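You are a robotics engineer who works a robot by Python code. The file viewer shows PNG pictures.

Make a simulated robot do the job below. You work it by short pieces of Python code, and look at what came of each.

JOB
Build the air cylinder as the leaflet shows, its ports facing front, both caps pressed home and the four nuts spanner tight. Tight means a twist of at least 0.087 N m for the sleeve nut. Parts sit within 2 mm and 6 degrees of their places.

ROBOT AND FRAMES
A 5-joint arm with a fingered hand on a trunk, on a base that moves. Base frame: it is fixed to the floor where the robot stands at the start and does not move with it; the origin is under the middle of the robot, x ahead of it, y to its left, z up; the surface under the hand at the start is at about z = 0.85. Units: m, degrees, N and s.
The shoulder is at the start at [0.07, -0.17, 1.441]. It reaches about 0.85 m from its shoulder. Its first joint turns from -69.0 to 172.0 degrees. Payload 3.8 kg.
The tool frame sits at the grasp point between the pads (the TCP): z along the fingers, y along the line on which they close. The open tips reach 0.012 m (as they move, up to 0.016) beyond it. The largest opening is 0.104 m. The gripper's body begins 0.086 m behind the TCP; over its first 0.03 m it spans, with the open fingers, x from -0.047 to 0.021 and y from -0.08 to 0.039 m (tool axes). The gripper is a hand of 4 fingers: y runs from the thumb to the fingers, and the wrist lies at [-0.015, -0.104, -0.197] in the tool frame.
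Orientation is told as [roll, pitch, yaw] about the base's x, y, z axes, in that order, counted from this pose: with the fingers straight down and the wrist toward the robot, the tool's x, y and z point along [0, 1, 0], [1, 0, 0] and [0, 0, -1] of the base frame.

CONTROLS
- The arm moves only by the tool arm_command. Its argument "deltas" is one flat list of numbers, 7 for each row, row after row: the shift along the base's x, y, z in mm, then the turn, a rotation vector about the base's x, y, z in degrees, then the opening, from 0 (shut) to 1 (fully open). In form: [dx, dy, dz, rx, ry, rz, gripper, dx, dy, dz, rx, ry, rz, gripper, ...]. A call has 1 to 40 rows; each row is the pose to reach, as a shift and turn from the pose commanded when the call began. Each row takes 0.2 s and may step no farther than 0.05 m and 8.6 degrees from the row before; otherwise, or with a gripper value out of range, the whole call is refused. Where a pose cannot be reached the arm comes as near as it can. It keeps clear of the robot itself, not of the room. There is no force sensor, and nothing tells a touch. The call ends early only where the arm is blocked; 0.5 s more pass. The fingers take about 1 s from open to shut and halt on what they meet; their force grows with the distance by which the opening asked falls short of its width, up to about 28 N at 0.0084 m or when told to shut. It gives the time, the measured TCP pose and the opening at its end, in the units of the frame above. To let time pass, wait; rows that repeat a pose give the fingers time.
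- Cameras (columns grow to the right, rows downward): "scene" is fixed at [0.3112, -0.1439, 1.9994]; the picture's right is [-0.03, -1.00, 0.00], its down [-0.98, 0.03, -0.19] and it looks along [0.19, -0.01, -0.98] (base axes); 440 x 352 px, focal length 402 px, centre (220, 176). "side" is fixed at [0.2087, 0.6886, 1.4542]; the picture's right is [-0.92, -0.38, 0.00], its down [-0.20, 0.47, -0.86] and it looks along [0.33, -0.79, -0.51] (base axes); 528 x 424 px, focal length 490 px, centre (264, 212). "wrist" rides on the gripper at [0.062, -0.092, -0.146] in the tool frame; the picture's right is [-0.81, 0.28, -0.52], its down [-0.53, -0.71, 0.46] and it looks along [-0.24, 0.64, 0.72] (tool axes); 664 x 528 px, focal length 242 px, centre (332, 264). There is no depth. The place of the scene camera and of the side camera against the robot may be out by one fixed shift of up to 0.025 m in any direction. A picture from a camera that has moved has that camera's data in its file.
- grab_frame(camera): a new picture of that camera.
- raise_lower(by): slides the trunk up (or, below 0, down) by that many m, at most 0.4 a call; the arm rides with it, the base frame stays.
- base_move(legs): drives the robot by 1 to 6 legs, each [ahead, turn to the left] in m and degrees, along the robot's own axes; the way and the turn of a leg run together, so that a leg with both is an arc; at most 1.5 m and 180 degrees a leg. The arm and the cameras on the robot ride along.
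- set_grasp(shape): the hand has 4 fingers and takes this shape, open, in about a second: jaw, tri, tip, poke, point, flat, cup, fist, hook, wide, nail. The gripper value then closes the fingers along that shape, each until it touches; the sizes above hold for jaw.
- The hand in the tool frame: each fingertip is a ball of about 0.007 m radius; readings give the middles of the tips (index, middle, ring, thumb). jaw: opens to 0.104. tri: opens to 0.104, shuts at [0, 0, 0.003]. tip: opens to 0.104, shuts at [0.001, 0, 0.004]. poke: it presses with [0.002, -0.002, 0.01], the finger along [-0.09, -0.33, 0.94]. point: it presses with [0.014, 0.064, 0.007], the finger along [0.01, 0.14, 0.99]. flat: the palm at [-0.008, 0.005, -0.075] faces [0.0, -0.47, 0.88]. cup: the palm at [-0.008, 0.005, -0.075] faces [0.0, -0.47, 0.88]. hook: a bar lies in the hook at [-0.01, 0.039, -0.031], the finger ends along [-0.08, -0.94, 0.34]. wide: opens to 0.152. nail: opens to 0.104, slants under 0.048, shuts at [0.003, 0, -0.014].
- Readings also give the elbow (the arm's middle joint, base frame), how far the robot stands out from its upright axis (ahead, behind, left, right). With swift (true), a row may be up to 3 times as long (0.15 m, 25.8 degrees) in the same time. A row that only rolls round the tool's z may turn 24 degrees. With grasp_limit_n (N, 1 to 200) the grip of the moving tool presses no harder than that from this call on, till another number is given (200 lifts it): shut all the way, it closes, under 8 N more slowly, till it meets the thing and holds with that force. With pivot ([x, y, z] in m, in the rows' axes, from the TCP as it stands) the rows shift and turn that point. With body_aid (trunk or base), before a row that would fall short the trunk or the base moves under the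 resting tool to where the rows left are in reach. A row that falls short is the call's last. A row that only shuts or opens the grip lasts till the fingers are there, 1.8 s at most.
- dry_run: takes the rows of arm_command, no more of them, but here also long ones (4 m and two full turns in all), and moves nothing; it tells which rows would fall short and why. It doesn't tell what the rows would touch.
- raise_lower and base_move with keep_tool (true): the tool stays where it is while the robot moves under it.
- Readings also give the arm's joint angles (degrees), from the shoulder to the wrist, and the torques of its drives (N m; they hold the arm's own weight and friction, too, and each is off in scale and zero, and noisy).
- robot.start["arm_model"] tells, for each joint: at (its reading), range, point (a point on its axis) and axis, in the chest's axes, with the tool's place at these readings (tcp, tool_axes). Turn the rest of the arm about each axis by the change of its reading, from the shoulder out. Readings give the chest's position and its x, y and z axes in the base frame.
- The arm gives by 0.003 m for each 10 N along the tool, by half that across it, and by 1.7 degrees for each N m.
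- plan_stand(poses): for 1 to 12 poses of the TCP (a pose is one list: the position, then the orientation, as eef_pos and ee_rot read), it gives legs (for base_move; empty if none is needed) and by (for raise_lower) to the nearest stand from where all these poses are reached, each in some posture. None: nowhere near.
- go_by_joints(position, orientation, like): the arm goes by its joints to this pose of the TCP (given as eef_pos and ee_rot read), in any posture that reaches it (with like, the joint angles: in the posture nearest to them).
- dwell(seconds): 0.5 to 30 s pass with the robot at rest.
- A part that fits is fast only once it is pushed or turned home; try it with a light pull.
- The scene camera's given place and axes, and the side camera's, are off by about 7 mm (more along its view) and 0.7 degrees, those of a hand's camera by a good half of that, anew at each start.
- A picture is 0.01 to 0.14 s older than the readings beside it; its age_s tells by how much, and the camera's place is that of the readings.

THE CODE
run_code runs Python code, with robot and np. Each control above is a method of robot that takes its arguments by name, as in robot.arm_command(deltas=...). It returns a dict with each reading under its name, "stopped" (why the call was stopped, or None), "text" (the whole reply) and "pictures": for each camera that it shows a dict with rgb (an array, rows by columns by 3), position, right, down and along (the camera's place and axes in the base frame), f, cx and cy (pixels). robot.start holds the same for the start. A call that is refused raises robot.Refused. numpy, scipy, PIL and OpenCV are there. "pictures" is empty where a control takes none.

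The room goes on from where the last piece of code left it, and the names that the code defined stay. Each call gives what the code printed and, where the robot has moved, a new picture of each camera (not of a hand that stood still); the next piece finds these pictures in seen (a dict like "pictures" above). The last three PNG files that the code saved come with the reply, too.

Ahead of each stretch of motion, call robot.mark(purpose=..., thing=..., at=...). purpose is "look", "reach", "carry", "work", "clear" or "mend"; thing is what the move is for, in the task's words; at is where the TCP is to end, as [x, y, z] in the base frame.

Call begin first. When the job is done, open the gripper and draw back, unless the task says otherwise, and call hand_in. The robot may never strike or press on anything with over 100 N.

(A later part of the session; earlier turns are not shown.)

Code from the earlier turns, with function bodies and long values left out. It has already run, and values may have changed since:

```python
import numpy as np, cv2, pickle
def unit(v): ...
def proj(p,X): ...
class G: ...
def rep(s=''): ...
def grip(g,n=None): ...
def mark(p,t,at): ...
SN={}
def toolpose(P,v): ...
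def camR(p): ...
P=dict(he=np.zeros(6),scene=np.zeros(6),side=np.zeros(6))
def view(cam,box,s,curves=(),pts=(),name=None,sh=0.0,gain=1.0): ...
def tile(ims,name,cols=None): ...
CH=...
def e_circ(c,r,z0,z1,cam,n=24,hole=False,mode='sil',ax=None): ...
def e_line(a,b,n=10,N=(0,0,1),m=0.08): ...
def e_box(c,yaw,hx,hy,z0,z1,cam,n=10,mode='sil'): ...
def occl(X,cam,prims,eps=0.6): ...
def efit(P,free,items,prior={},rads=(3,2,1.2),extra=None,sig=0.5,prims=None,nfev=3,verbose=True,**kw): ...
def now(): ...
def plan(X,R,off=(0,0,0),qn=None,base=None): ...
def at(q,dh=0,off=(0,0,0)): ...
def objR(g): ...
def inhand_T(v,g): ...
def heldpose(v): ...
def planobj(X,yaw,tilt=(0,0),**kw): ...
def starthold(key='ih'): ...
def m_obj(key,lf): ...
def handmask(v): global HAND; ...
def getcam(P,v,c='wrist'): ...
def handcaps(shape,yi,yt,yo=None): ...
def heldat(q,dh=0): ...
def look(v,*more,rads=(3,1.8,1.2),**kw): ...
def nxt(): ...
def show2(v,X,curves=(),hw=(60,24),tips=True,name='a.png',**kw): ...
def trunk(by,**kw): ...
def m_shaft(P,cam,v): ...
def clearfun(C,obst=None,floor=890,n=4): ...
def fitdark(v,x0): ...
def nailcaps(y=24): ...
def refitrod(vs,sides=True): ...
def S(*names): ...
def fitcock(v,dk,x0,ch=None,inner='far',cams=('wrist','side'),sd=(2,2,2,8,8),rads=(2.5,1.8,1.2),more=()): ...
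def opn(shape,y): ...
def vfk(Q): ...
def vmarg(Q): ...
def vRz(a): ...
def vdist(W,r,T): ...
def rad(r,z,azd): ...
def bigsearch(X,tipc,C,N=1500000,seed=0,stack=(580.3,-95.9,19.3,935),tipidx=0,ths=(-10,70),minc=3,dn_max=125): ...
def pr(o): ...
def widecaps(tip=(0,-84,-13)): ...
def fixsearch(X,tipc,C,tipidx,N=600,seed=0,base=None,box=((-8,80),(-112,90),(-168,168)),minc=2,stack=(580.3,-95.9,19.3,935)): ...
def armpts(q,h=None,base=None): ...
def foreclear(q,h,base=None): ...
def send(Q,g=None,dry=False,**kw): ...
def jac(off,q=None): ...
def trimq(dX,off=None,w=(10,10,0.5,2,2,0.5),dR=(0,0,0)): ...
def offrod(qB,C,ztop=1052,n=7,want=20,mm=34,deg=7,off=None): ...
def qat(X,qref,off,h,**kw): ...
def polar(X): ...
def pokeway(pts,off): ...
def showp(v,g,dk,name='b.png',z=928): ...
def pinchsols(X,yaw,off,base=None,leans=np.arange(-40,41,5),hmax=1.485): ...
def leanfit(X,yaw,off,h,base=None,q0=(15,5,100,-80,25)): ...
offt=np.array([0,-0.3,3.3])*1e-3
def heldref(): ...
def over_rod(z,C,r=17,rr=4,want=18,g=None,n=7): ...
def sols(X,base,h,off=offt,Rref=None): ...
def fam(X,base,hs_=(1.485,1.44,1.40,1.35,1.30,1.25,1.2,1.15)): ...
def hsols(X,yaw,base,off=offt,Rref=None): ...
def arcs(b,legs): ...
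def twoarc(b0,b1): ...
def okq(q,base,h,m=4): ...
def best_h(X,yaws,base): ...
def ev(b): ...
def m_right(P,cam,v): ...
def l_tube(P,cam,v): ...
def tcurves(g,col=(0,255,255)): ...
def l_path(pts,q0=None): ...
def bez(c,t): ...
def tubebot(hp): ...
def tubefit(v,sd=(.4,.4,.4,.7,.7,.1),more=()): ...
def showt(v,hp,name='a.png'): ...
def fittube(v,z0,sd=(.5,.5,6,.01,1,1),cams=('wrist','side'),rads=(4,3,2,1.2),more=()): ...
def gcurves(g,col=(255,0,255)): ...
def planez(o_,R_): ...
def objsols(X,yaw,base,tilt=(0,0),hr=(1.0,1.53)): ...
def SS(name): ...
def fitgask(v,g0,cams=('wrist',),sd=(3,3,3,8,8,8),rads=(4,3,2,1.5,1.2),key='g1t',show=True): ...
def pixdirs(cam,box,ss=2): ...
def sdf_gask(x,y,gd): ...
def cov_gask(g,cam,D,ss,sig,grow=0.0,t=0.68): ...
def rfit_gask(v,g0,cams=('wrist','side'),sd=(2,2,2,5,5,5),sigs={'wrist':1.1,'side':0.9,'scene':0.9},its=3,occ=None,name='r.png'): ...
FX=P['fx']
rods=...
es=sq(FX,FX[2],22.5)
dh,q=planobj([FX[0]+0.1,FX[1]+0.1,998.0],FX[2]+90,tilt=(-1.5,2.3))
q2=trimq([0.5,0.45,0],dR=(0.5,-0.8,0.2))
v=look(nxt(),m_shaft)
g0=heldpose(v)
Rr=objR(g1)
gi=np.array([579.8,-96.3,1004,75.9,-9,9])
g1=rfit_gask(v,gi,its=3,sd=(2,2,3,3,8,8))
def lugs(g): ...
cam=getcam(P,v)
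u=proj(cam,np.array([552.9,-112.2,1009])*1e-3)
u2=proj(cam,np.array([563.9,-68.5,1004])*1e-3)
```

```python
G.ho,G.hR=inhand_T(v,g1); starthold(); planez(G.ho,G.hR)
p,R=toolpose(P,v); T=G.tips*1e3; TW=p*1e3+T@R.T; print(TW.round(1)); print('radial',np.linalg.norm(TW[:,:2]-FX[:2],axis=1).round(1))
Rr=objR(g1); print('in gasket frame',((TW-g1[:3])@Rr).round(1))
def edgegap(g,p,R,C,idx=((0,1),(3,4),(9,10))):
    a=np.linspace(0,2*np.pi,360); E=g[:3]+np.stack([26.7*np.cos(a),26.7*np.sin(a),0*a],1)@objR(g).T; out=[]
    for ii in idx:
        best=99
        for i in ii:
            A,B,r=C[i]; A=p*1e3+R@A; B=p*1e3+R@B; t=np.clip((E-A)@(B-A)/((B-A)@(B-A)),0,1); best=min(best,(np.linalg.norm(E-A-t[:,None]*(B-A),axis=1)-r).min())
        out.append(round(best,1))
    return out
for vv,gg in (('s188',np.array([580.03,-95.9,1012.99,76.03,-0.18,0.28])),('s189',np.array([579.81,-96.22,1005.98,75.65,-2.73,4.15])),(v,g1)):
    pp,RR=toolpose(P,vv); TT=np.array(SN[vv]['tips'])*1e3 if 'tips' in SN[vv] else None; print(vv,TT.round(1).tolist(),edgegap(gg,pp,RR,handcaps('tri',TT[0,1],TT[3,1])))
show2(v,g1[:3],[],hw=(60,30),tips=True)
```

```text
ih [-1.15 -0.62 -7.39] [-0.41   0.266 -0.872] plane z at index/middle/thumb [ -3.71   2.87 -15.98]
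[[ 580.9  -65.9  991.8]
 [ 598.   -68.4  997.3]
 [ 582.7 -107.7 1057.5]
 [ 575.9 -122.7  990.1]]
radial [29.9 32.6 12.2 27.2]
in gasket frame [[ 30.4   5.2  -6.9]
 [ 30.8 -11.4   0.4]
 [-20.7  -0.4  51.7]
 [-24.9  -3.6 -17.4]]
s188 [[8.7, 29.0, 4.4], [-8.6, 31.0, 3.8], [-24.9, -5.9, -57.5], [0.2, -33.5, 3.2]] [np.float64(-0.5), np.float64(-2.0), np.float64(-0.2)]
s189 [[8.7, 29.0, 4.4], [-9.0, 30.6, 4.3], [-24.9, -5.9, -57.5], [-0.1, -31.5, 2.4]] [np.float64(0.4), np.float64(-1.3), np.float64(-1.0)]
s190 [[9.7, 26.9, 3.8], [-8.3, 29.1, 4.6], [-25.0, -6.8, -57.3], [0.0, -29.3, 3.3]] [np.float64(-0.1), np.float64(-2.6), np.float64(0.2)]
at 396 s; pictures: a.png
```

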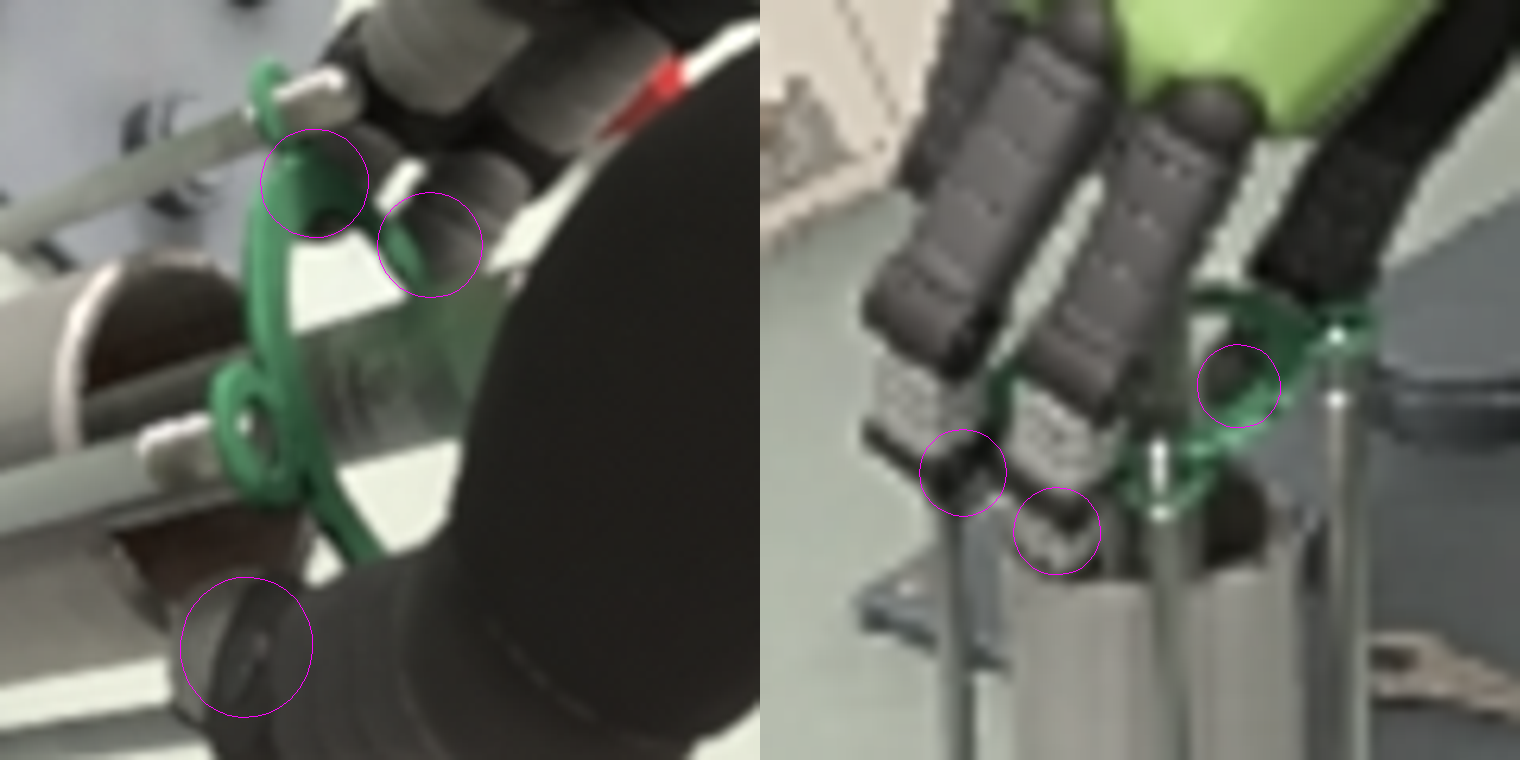

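```python
Rn=now()[1]; yh=unit(np.r_[Rn[:2,1],0]); X=at(G.q,0,offt)-0.0025*yh
dh,q=plan(X,Rn,off=offt); print(dh,q-G.q,G.lag)
mark('mend','gasket',at(q,dh+0.0065))
send([q],0.46); trunk(dh+0.0068); rep()
v=look(nxt(),m_shaft)
gi=np.array([580,-96,1005,75.9,-3,3])
g1=rfit_gask(v,gi,its=3,sd=(2,2,3,3,8,8))
print(lugs(g1).round(1)); print(G.tips*1e3)
show2(v,g1[:3],gcurves(g1)+[(r,(0,255,255)) for r in rods],hw=(60,30),tips=False)
```

```text
0.0029250627501298254 [-0.1968 -0.6647 -0.2836  0.2482 -0.6923] [ 0.1 -0.1  0.1 -0.1 -0.1]
 t397.2 p [ 0.5805 -0.0968  1.0028] rpy [-19.8  -5.5  75.9] w0.0470 h1.3531 base [ 0.0284 -0.0216 31.8   ] | meas-model mm [-1.4 -1.8  1. ] deg [ 0.2 -0.2  0. ]
n 271 med|r| 0.11
s191 [ 0.18 -0.17 -0.08 -0.06 -0.09 -0.05] +- [0.12 0.07 0.16 0.03 0.05 0.02]
corr mm [-1.22 -1.96  0.7 ] deg [ 0.15 -0.27  0.03]
gasket [ 578.92  -96.39 1006.84   75.71    2.21    0.57   -0.25    0.13] +- [0.36 0.3  0.38 0.28 0.33 0.51 0.06 0.12]
[[ 562.7  -69.1 1008.1]
 [ 606.3  -80.2 1007.2]
 [ 595.2 -123.7 1005.6]
 [ 551.6 -112.6 1006.5]]
[[  8.7  31.1   4. ]
 [ -9.3  31.    4.3]
 [-25.9  -6.6 -55.1]
 [  0.2 -32.    3.3]]
at 397 s; pictures: scene, wrist, side, r.png, a.png
```

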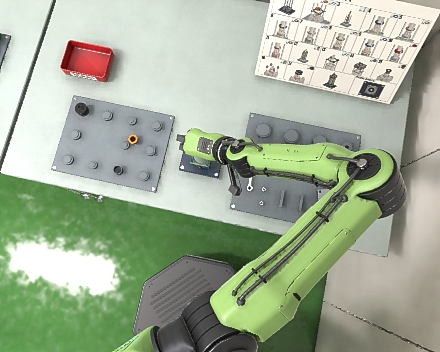

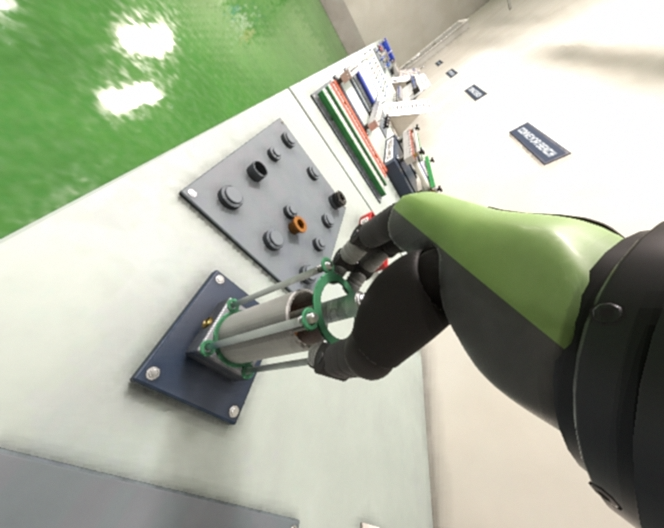

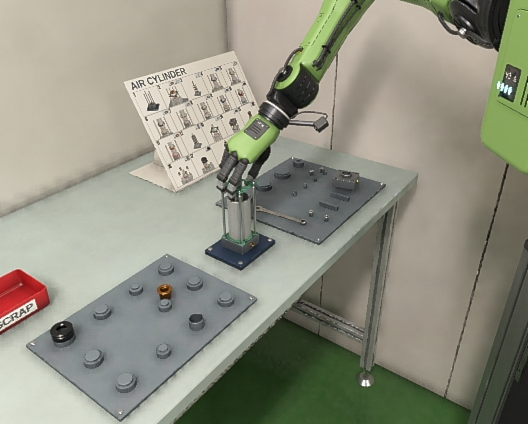

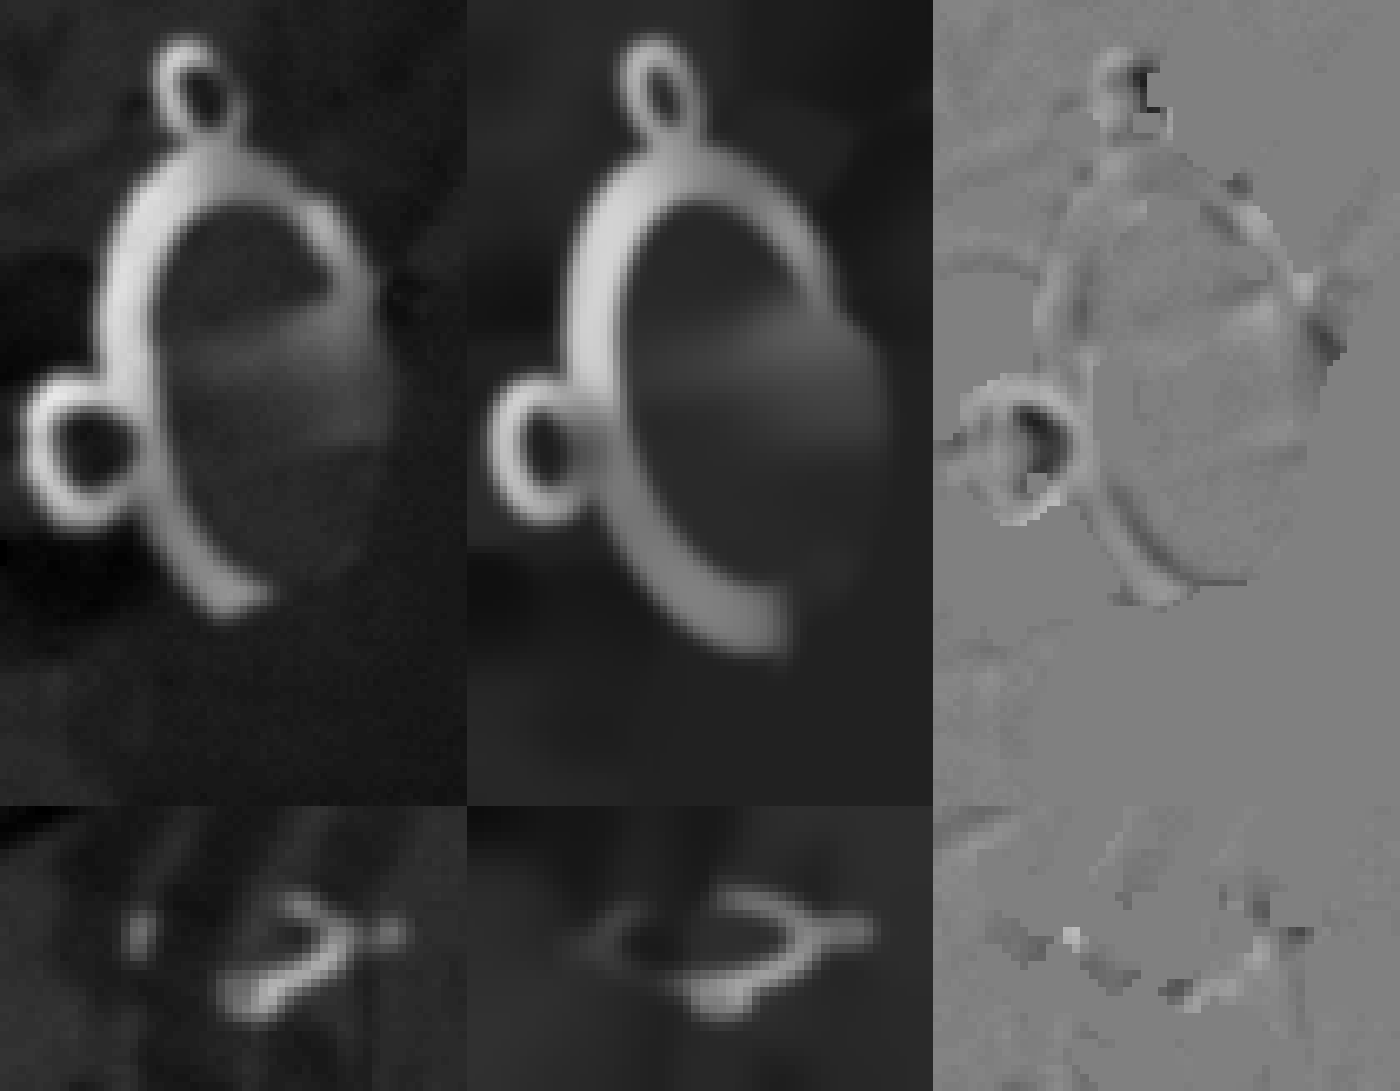

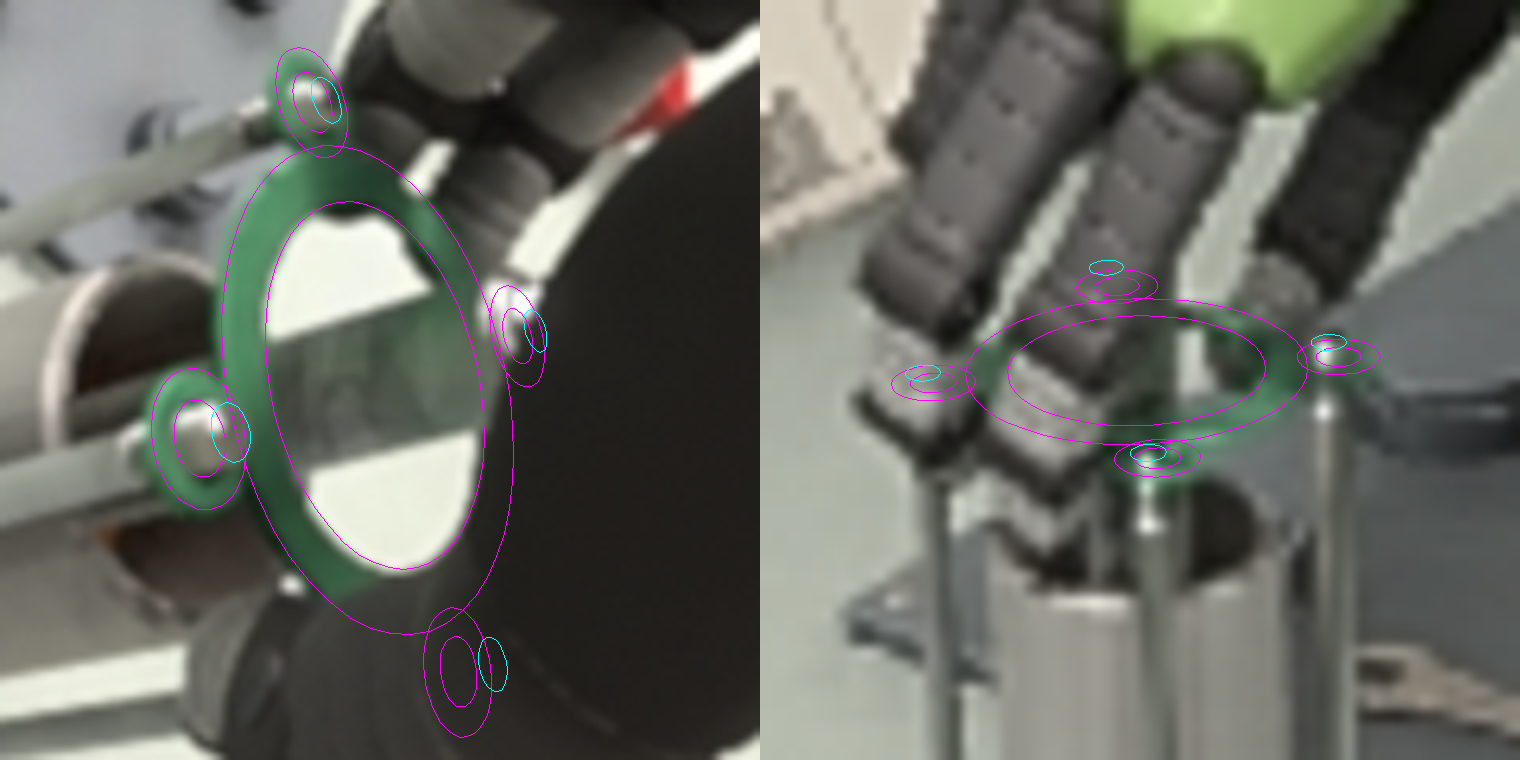

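```python
p,R=toolpose(P,v); TW=p*1e3+G.tips*1e3@R.T; print(TW.round(1),np.linalg.norm(TW[:,:2]-FX[:2],axis=1).round(1))
Rn=now()[1]; X=at(G.q,0,offt)+np.array([1.3,0.6,0])*1e-3
dh,q=plan(X,Rn,off=offt); print(dh,q-G.q,G.lag)
mark('carry','gasket',at(q,dh-0.013))
send([q]); trunk(dh-0.0135); rep()
v=look(nxt(),m_shaft)
gi=np.array([580,-96,994,75.9,1,1])
g1=rfit_gask(v,gi,its=3,sd=(2,2,3,3,8,8))
print(lugs(g1).round(1)); print(G.tips*1e3)
show2(v,g1[:3],gcurves(g1)+[(r,(0,255,255)) for r in rods],hw=(60,30),tips=False)
```

```text
[[ 581.8  -64.7  998.8]
 [ 598.1  -69.5 1004.6]
 [ 583.1 -110.4 1062.2]
 [ 573.9 -127.8  996.3]] [31.1 31.8 14.9 32.7]
-0.0013558289788335731 [ 0.1031  0.3484 -0.0921  0.1103  0.3628] [-0.0968 -0.1    -0.1     0.1    -0.1   ]
 t398.6 p [ 0.5836 -0.0954  0.9895] rpy [-19.9  -5.6  75.9] w0.0468 h1.3382 base [ 0.0284 -0.0216 31.8   ] | meas-model mm [ 0.4 -0.9  1.2] deg [ 0.3 -0.3 -0. ]
n 262 med|r| 0.13
s192 [-0.53 -0.73 -0.29 -0.08 -0.02  0.  ] +- [0.11 0.07 0.16 0.03 0.05 0.02]
corr mm [-0.7  -1.12  1.14] deg [ 0.17 -0.3   0.03]
gasket [580.04 -95.18 993.63  75.49   0.97  -4.88   0.14   0.22] +- [0.5  0.41 0.54 0.34 0.52 0.62 0.07 0.15]
[[ 563.9  -67.8  992.7]
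 [ 607.3  -79.1  996.2]
 [ 596.1 -122.6  994.5]
 [ 552.7 -111.3  991. ]]
[[  8.7  31.1   4. ]
 [ -9.3  31.    4.3]
 [-25.9  -6.6 -55.1]
 [  0.2 -32.    3.3]]
at 399 s; pictures: scene, wrist, side, r.png, a.png
```

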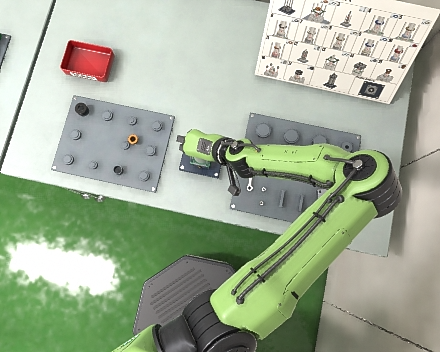

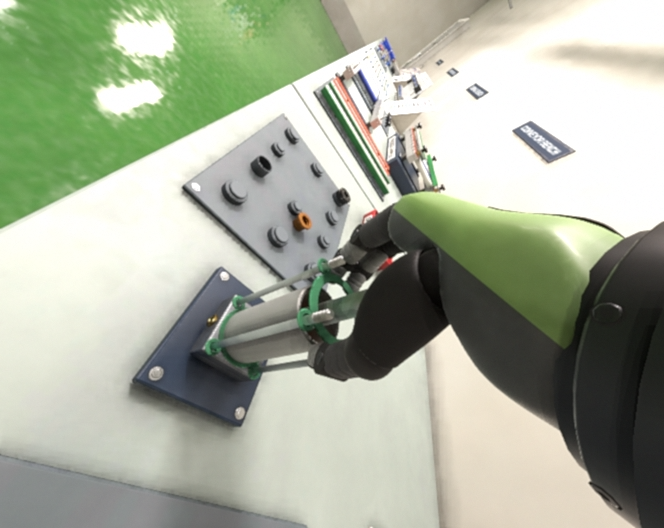

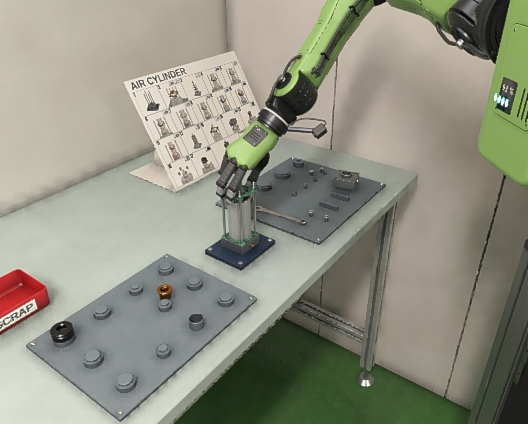

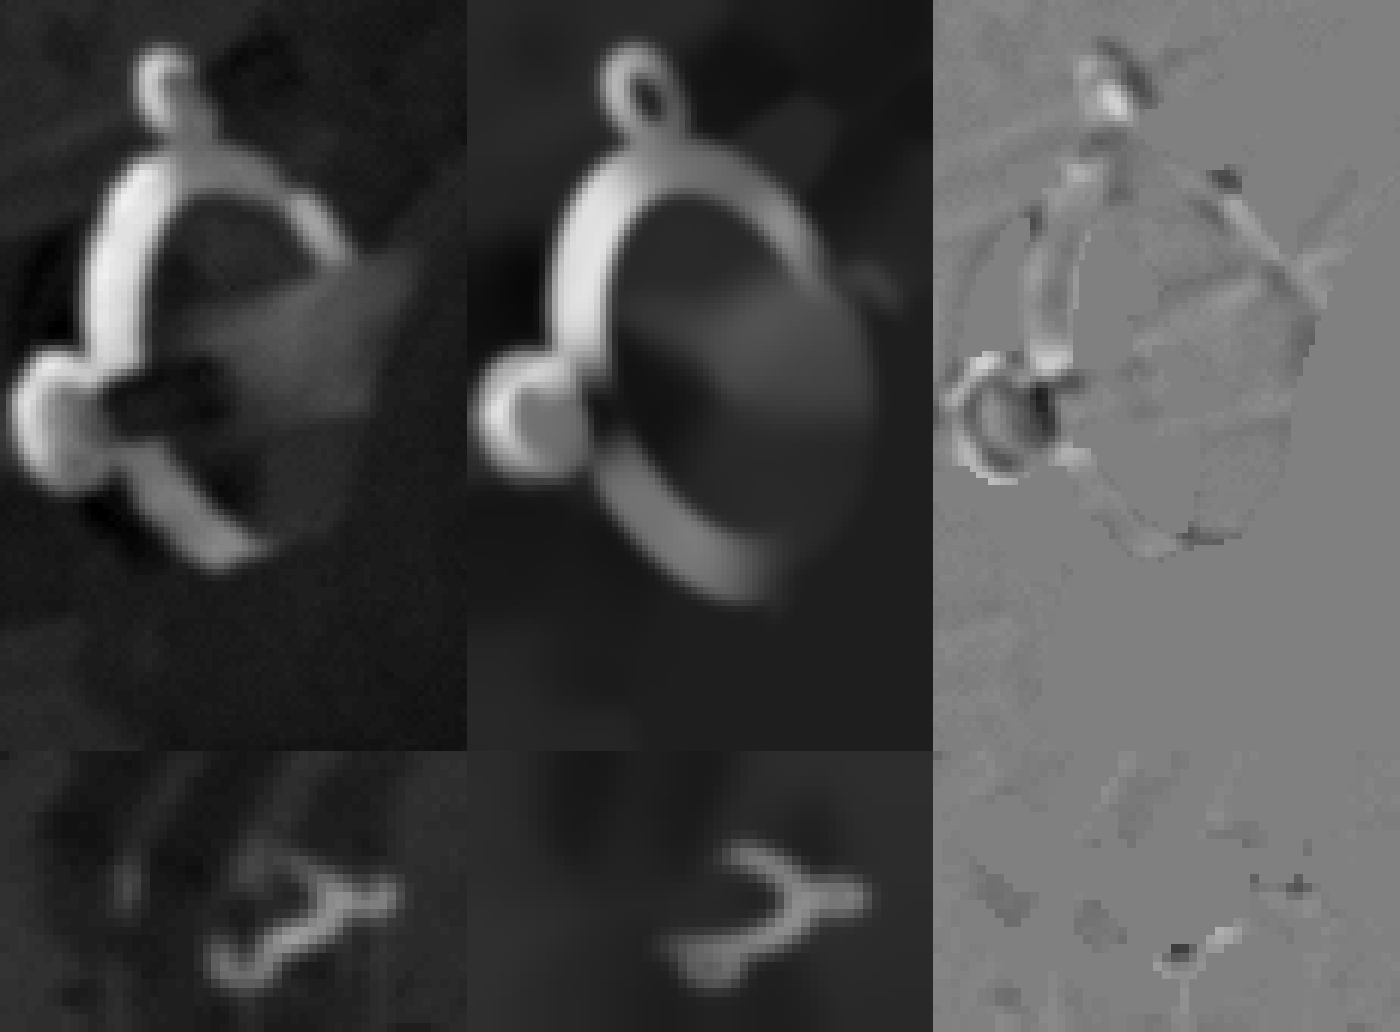

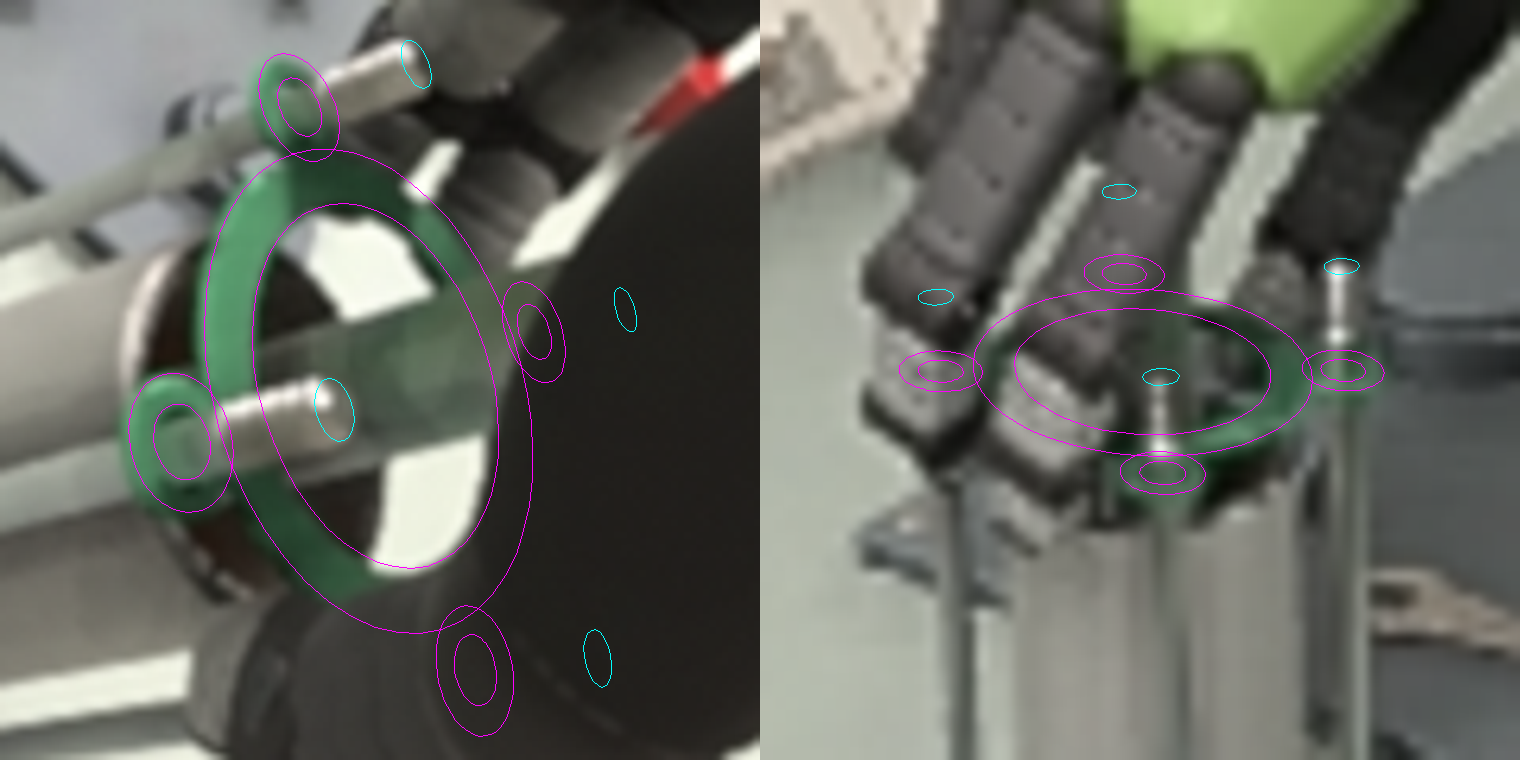

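```python
mark('clear','gasket',G.p)
grip(0.66); rep()
v=look(nxt(),m_shaft)
gi=np.array([580.3,-95.8,979,75.9,0,0])
g1=rfit_gask(v,gi,its=3,sd=(2,2,3,3,8,8))
print(lugs(g1).round(1)); print(G.tips*1e3)
show2(v,g1[:3],gcurves(g1)+[(r,(0,255,255)) for r in rods],hw=(60,30),tips=False)
```

```text
t399.4 p [ 0.5836 -0.0956  0.9892] rpy [-19.9  -5.6  75.9] w0.0676 h1.3382 base [ 0.0284 -0.0216 31.8   ] | meas-model mm [ 0.4 -1.1  0.9] deg [ 0.3 -0.3 -0. ]
n 260 med|r| 0.13
s193 [-1.02 -0.77 -0.02 -0.04 -0.08  0.01] +- [0.11 0.07 0.16 0.03 0.05 0.02]
corr mm [-1.1  -1.34  1.09] deg [ 0.23 -0.34  0.04]
gasket [580.52 -95.57 978.78  75.02  -0.36   0.36   0.03   0.12] +- [0.25 0.17 0.23 0.22 0.23 0.23 0.05 0.1 ]
[[ 564.6  -68.   978.7]
 [ 608.1  -79.6  978.5]
 [ 596.4 -123.1  978.9]
 [ 553.  -111.5  979.1]]
[[  9.2  41.3   3.9]
 [ -8.3  42.3   4.1]
 [-25.9  -6.6 -55.1]
 [  0.4 -41.6   3.2]]
at 399 s; pictures: scene, wrist, side, r.png, a.png
```

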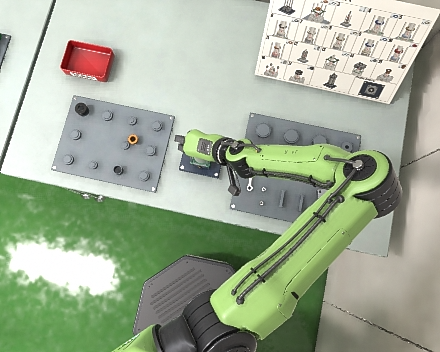

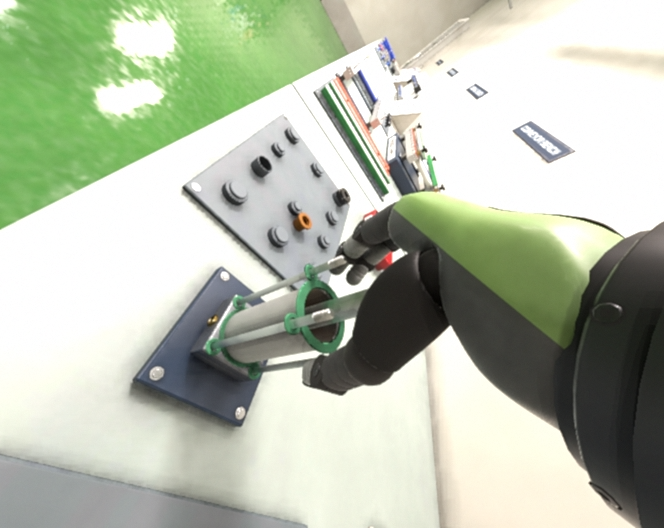

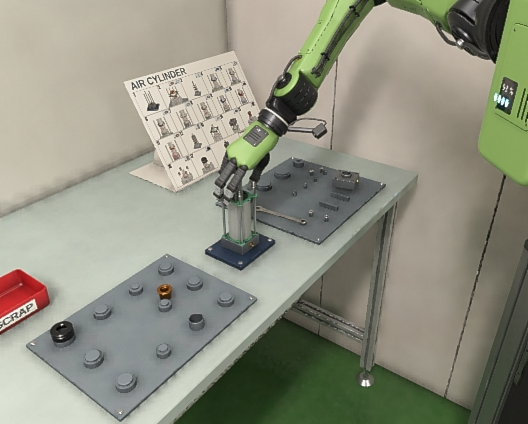

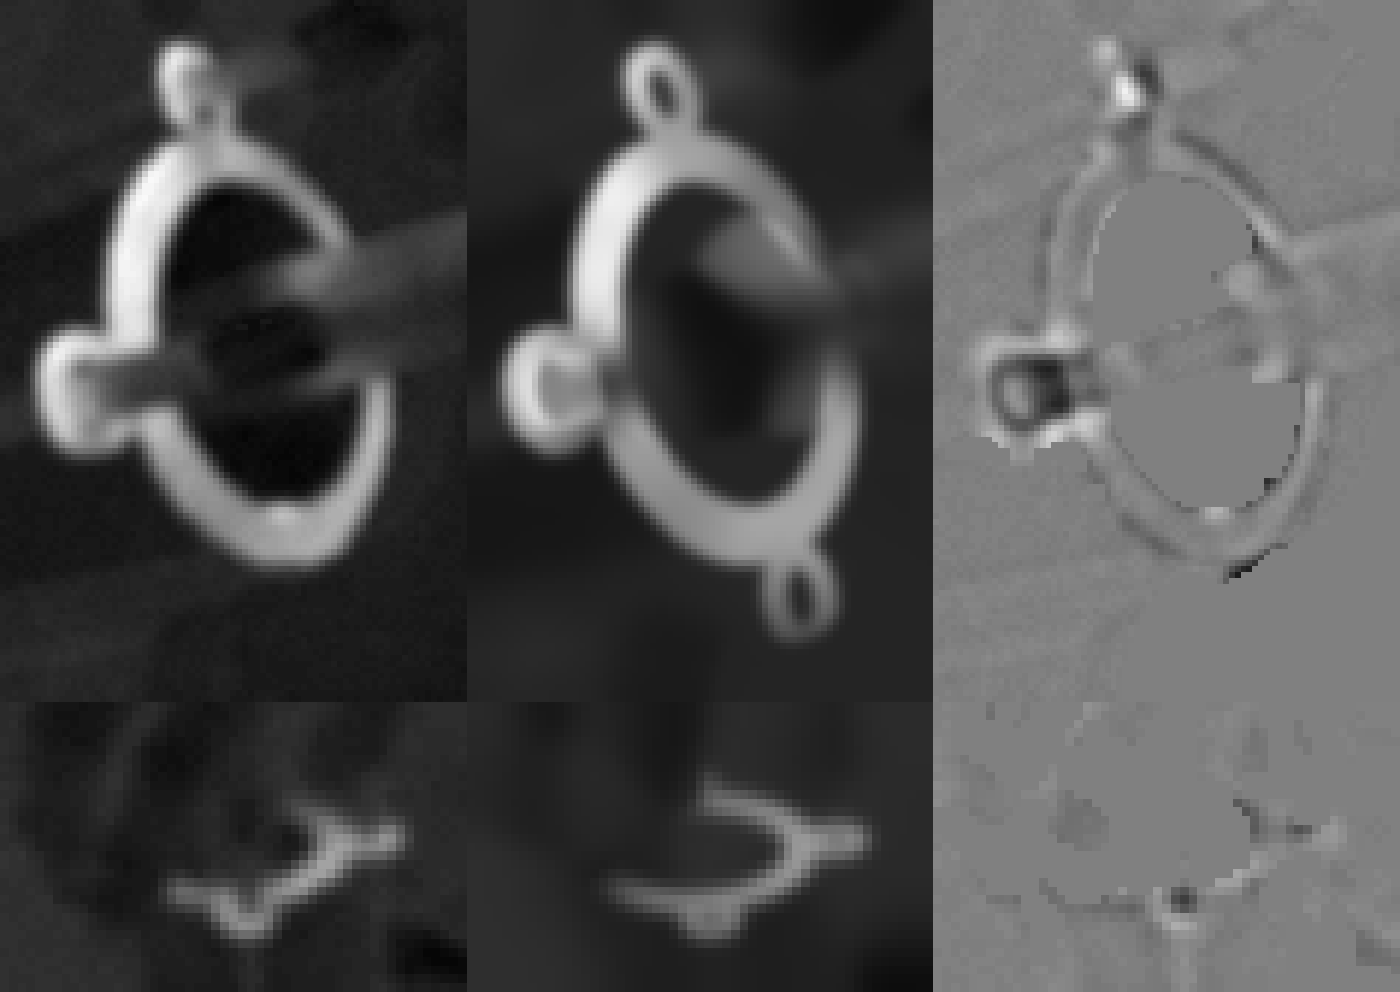

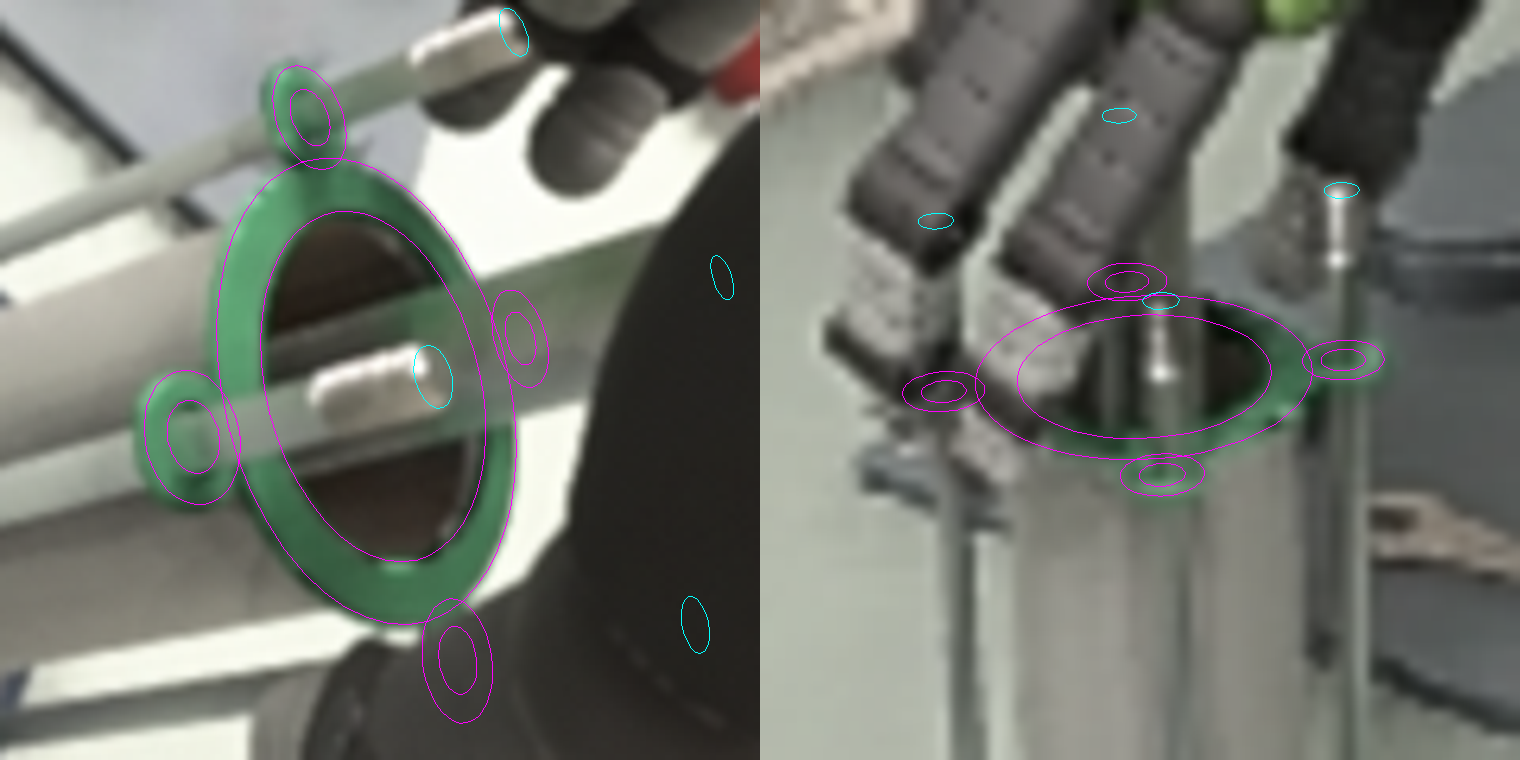

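```python
Xc=np.array([442,-452,880])*1e-3
L=[]
for k in SN:
    try:
        cam=getcam(P,k); c=(Xc-cam['position'])@camR(cam); u=proj(cam,Xc)
        if c[2]>0 and 20<u[0]<644 and 20<u[1]<508:
            m=cv2.pointPolygonTest(handmask(k),(float(u[0]),float(u[1])),True)
            if m<0: L.append((round(float(c[2]),3),k,u.round(0),round(m)))
    except Exception as e: pass
L.sort(key=lambda x:x[0]); print(L[:30])
ims=[]
for d,k,u,m in L[:8]:
    cam=getcam(P,k); hw=int(242*0.062/d); ims.append(view(cam,(u[0]-hw,u[1]-hw,u[0]+hw,u[1]+hw),380/(2*hw),sh=0.7))
tile(ims,'a.png',cols=4)
ims=[]
for c in('scene','side'):
  for k in ('s188','s150'):
    cam=getcam(P,k,c); u=proj(cam,Xc); ims.append(view(cam,(u[0]-24,u[1]-24,u[0]+24,u[1]+24),380/48,sh=0.7))
tile(ims,'b.png',cols=4)
```

```text
[(0.17, 's166', array([ 57., 503.]), -251), (0.298, 's0', array([289., 260.]), -48), (0.298, 's1', array([289., 260.]), -52), (0.322, 's135', array([544., 452.]), -15), (0.323, 's136', array([544., 445.]), -14), (0.324, 's137', array([539., 452.]), -20), (0.358, 's153', array([476., 491.]), -88), (0.36, 's144', array([494., 471.]), -63), (0.363, 's113', array([486., 482.]), -76), (0.364, 's146', array([502., 459.]), -48), (0.365, 's145', array([502., 457.]), -47), (0.367, 's134', array([494., 441.]), -36), (0.376, 's143', array([480., 469.]), -67), (0.407, 's152', array([454., 454.]), -65), (0.408, 's69', array([459., 452.]), -60), (0.414, 's84', array([459., 445.]), -54), (0.415, 's88', array([460., 447.]), -55), (0.418, 's77', array([467., 433.]), -40), (0.424, 's129', array([461., 432.]), -43)]
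at 399 s; pictures: a.png, b.png
```

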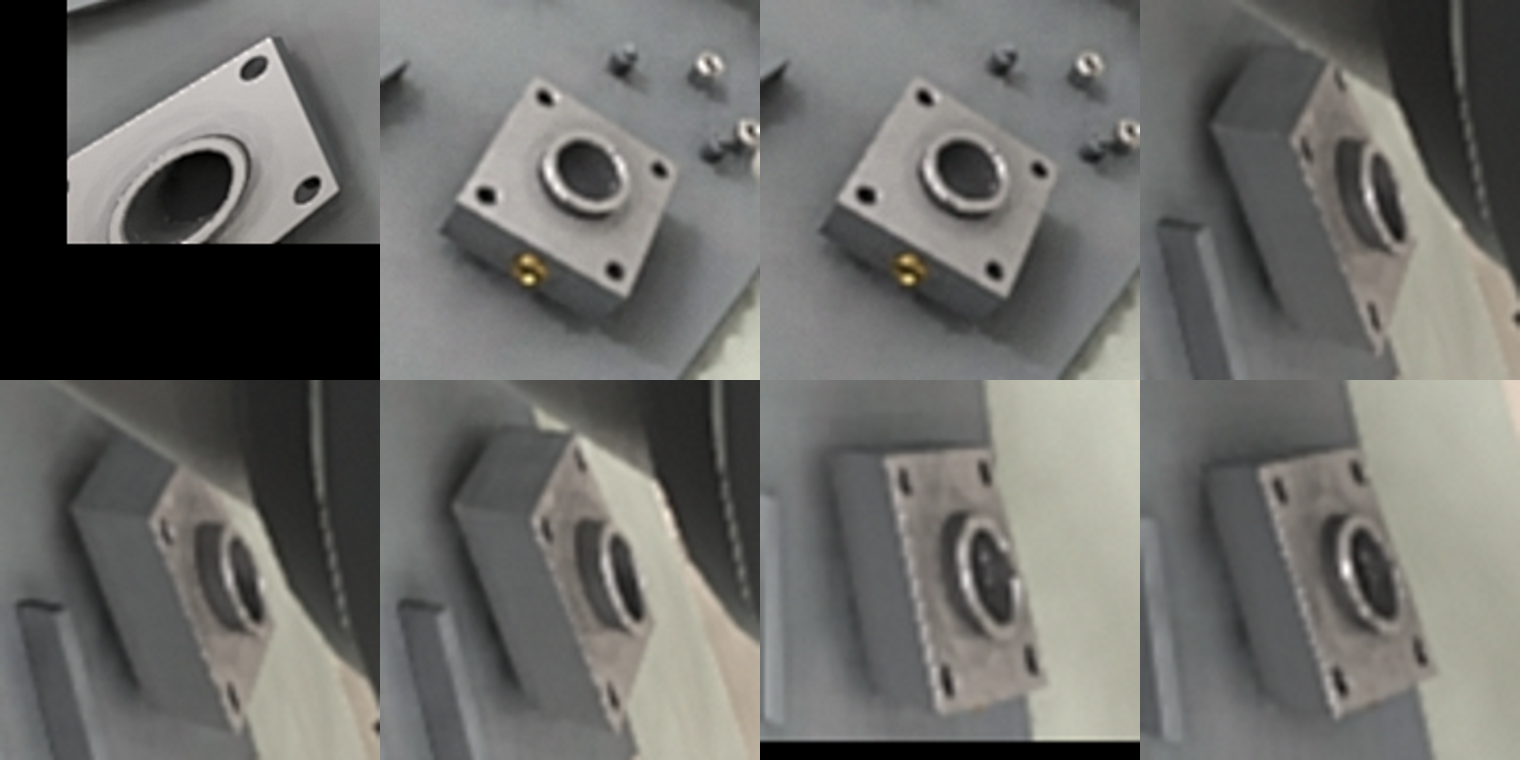

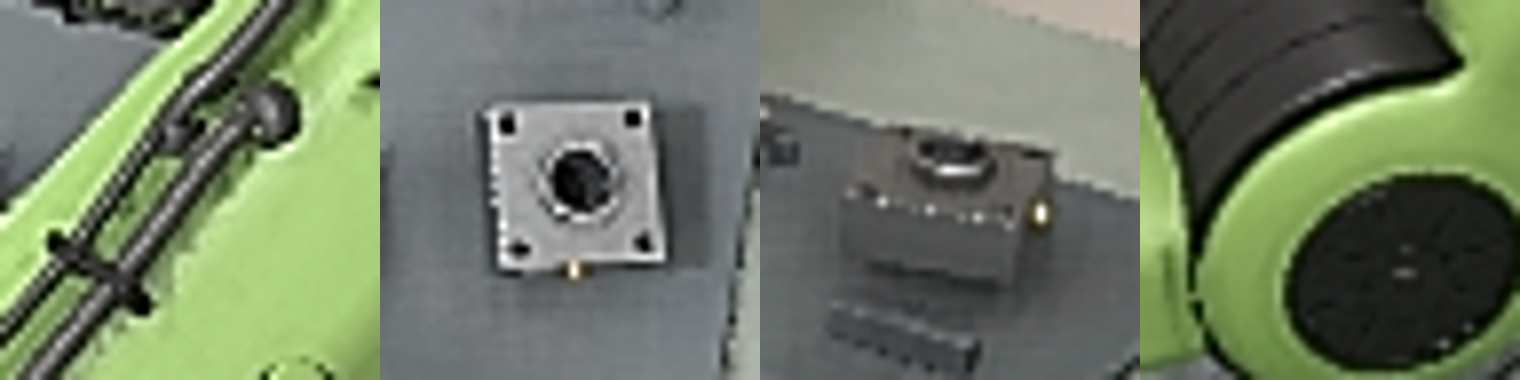

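```python
src='''
def l_cap(P,cam,v,holes=True,bottom=True):
    """front cap; origin at the middle of its square top face; port on -x"""
    hb,H,rb,ri,hh,rh=P['d_cap']; c=cam['position']*1e3; o=[]
    E=e_box((0,0),0,hb,hb,-H,0,cam,10,'top'); hid=occl(E[0],cam,[('c',0,0,rb,0,hh)]); o.append((E[:3]+(E[3]&~hid,),None))
    for sx,sy in((1,1),(-1,1),(-1,-1),(1,-1)):
        fx,fy=sx*c[0]>hb,sy*c[1]>hb
        if fx!=fy: o.append((e_line((sx*hb,sy*hb,-H),(sx*hb,sy*hb,0),6,(0 if fx else sx,0 if fy else sy,0),0.12),None))
        if holes:
            E=e_circ((sx*22.45,sy*22.45),rh,0,0,cam,8,True,'top'); hid=occl(E[0],cam,[('c',0,0,rb,0,hh)]); o.append((E[:3]+(E[3]&~hid,),'lum'))
    if bottom: o.append((e_box((0,0),0,hb,hb,-H,0,cam,8,'bot'),None))
    o.append((e_circ((0,0),ri,hh,hh,cam,16,True,'top'),'lum')); o.append((e_circ((0,0),rb,0,hh,cam,20,mode='bot'),'dark'))
    return o
def circ(c,r,z,n=40): a=np.linspace(0,2*np.pi,n); return np.stack([c[0]+r*np.cos(a),c[1]+r*np.sin(a),0*a+z],1)
def fcurves(g,col=(255,0,255)):
    hb,H,rb,ri,hh,rh=P['d_cap']; s=np.array([(1,1),(-1,1),(-1,-1),(1,-1),(1,1)])*hb
    L=[np.c_[s,np.zeros(5)],np.c_[s,np.zeros(5)-H],circ((0,0),rb,hh),circ((0,0),ri,hh),circ((0,0),rb,0)]+[np.array([[*x,0],[*x,-H]]) for x in s[:4]]+[circ(x/hb*22.45,rh,0,16) for x in s[:4]]
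    return [((g[:3]+l@objR(g).T)*1e-3,col) for l in L]
'''
open('lib47.py','w').write(src); exec(src)
print(P['fs'],CH.keys())
P['d_cap']=np.array([28,24,14.5,11,6,3.3]); P['capF']=np.array([442,-452,887,2.,0,0])
VS=[('s0','wrist'),('s166','wrist'),('s135','wrist'),('s137','wrist'),('s153','wrist'),('s144','wrist'),('s146','wrist'),('s143','wrist'),('s150','scene'),('s188','side')]
def showcap(g,VS,name='a.png',cols=4):
    ims=[]
    for k,c in VS:
        cam=getcam(P,k,c); u=proj(cam,g[:3]*1e-3-[0,0,0.008]); d=(g[:3]*1e-3-cam['position'])@cam['along']; hw=int(cam['f']*0.058/d); ims.append(view(cam,(u[0]-hw,u[1]-hw,u[0]+hw,u[1]+hw),380/(2*hw),fcurves(g),sh=0.5))
    tile(ims,name,cols=cols)
sd=efit(P,['capF','d_cap'],[(k,c,m_obj('capF',l_cap)) for k,c in VS],prior={'capF':(P['capF'].copy(),[3,3,3,3,0.1,0.1]),'d_cap':(P['d_cap'].copy(),[0.5,1,2,2,3,0.5])},rads=(3,2,1.5,1.2))
print(P['capF'].round(2),P['d_cap'].round(2),sd)
showcap(P['capF'],VS[:3]+VS[4:7]+VS[8:])
```

```text
[ 18.106  894.6364] dict_keys(['green', 'blue', 'orange', 'red', 'lum', 'dark', 'yellow', 'noblue'])
n 1044 med|r| 0.21
[ 442.49 -452.09  886.36    0.72   -0.06   -0.02] [29.01 21.22 14.08 11.1   7.99  3.26] {'capF': array([0.0345, 0.0513, 0.0495, 0.0931, 0.0738, 0.0722]), 'd_cap': array([0.036 , 0.1195, 0.1132, 0.0715, 0.0997, 0.0508])}
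at 399 s; pictures: a.png
```

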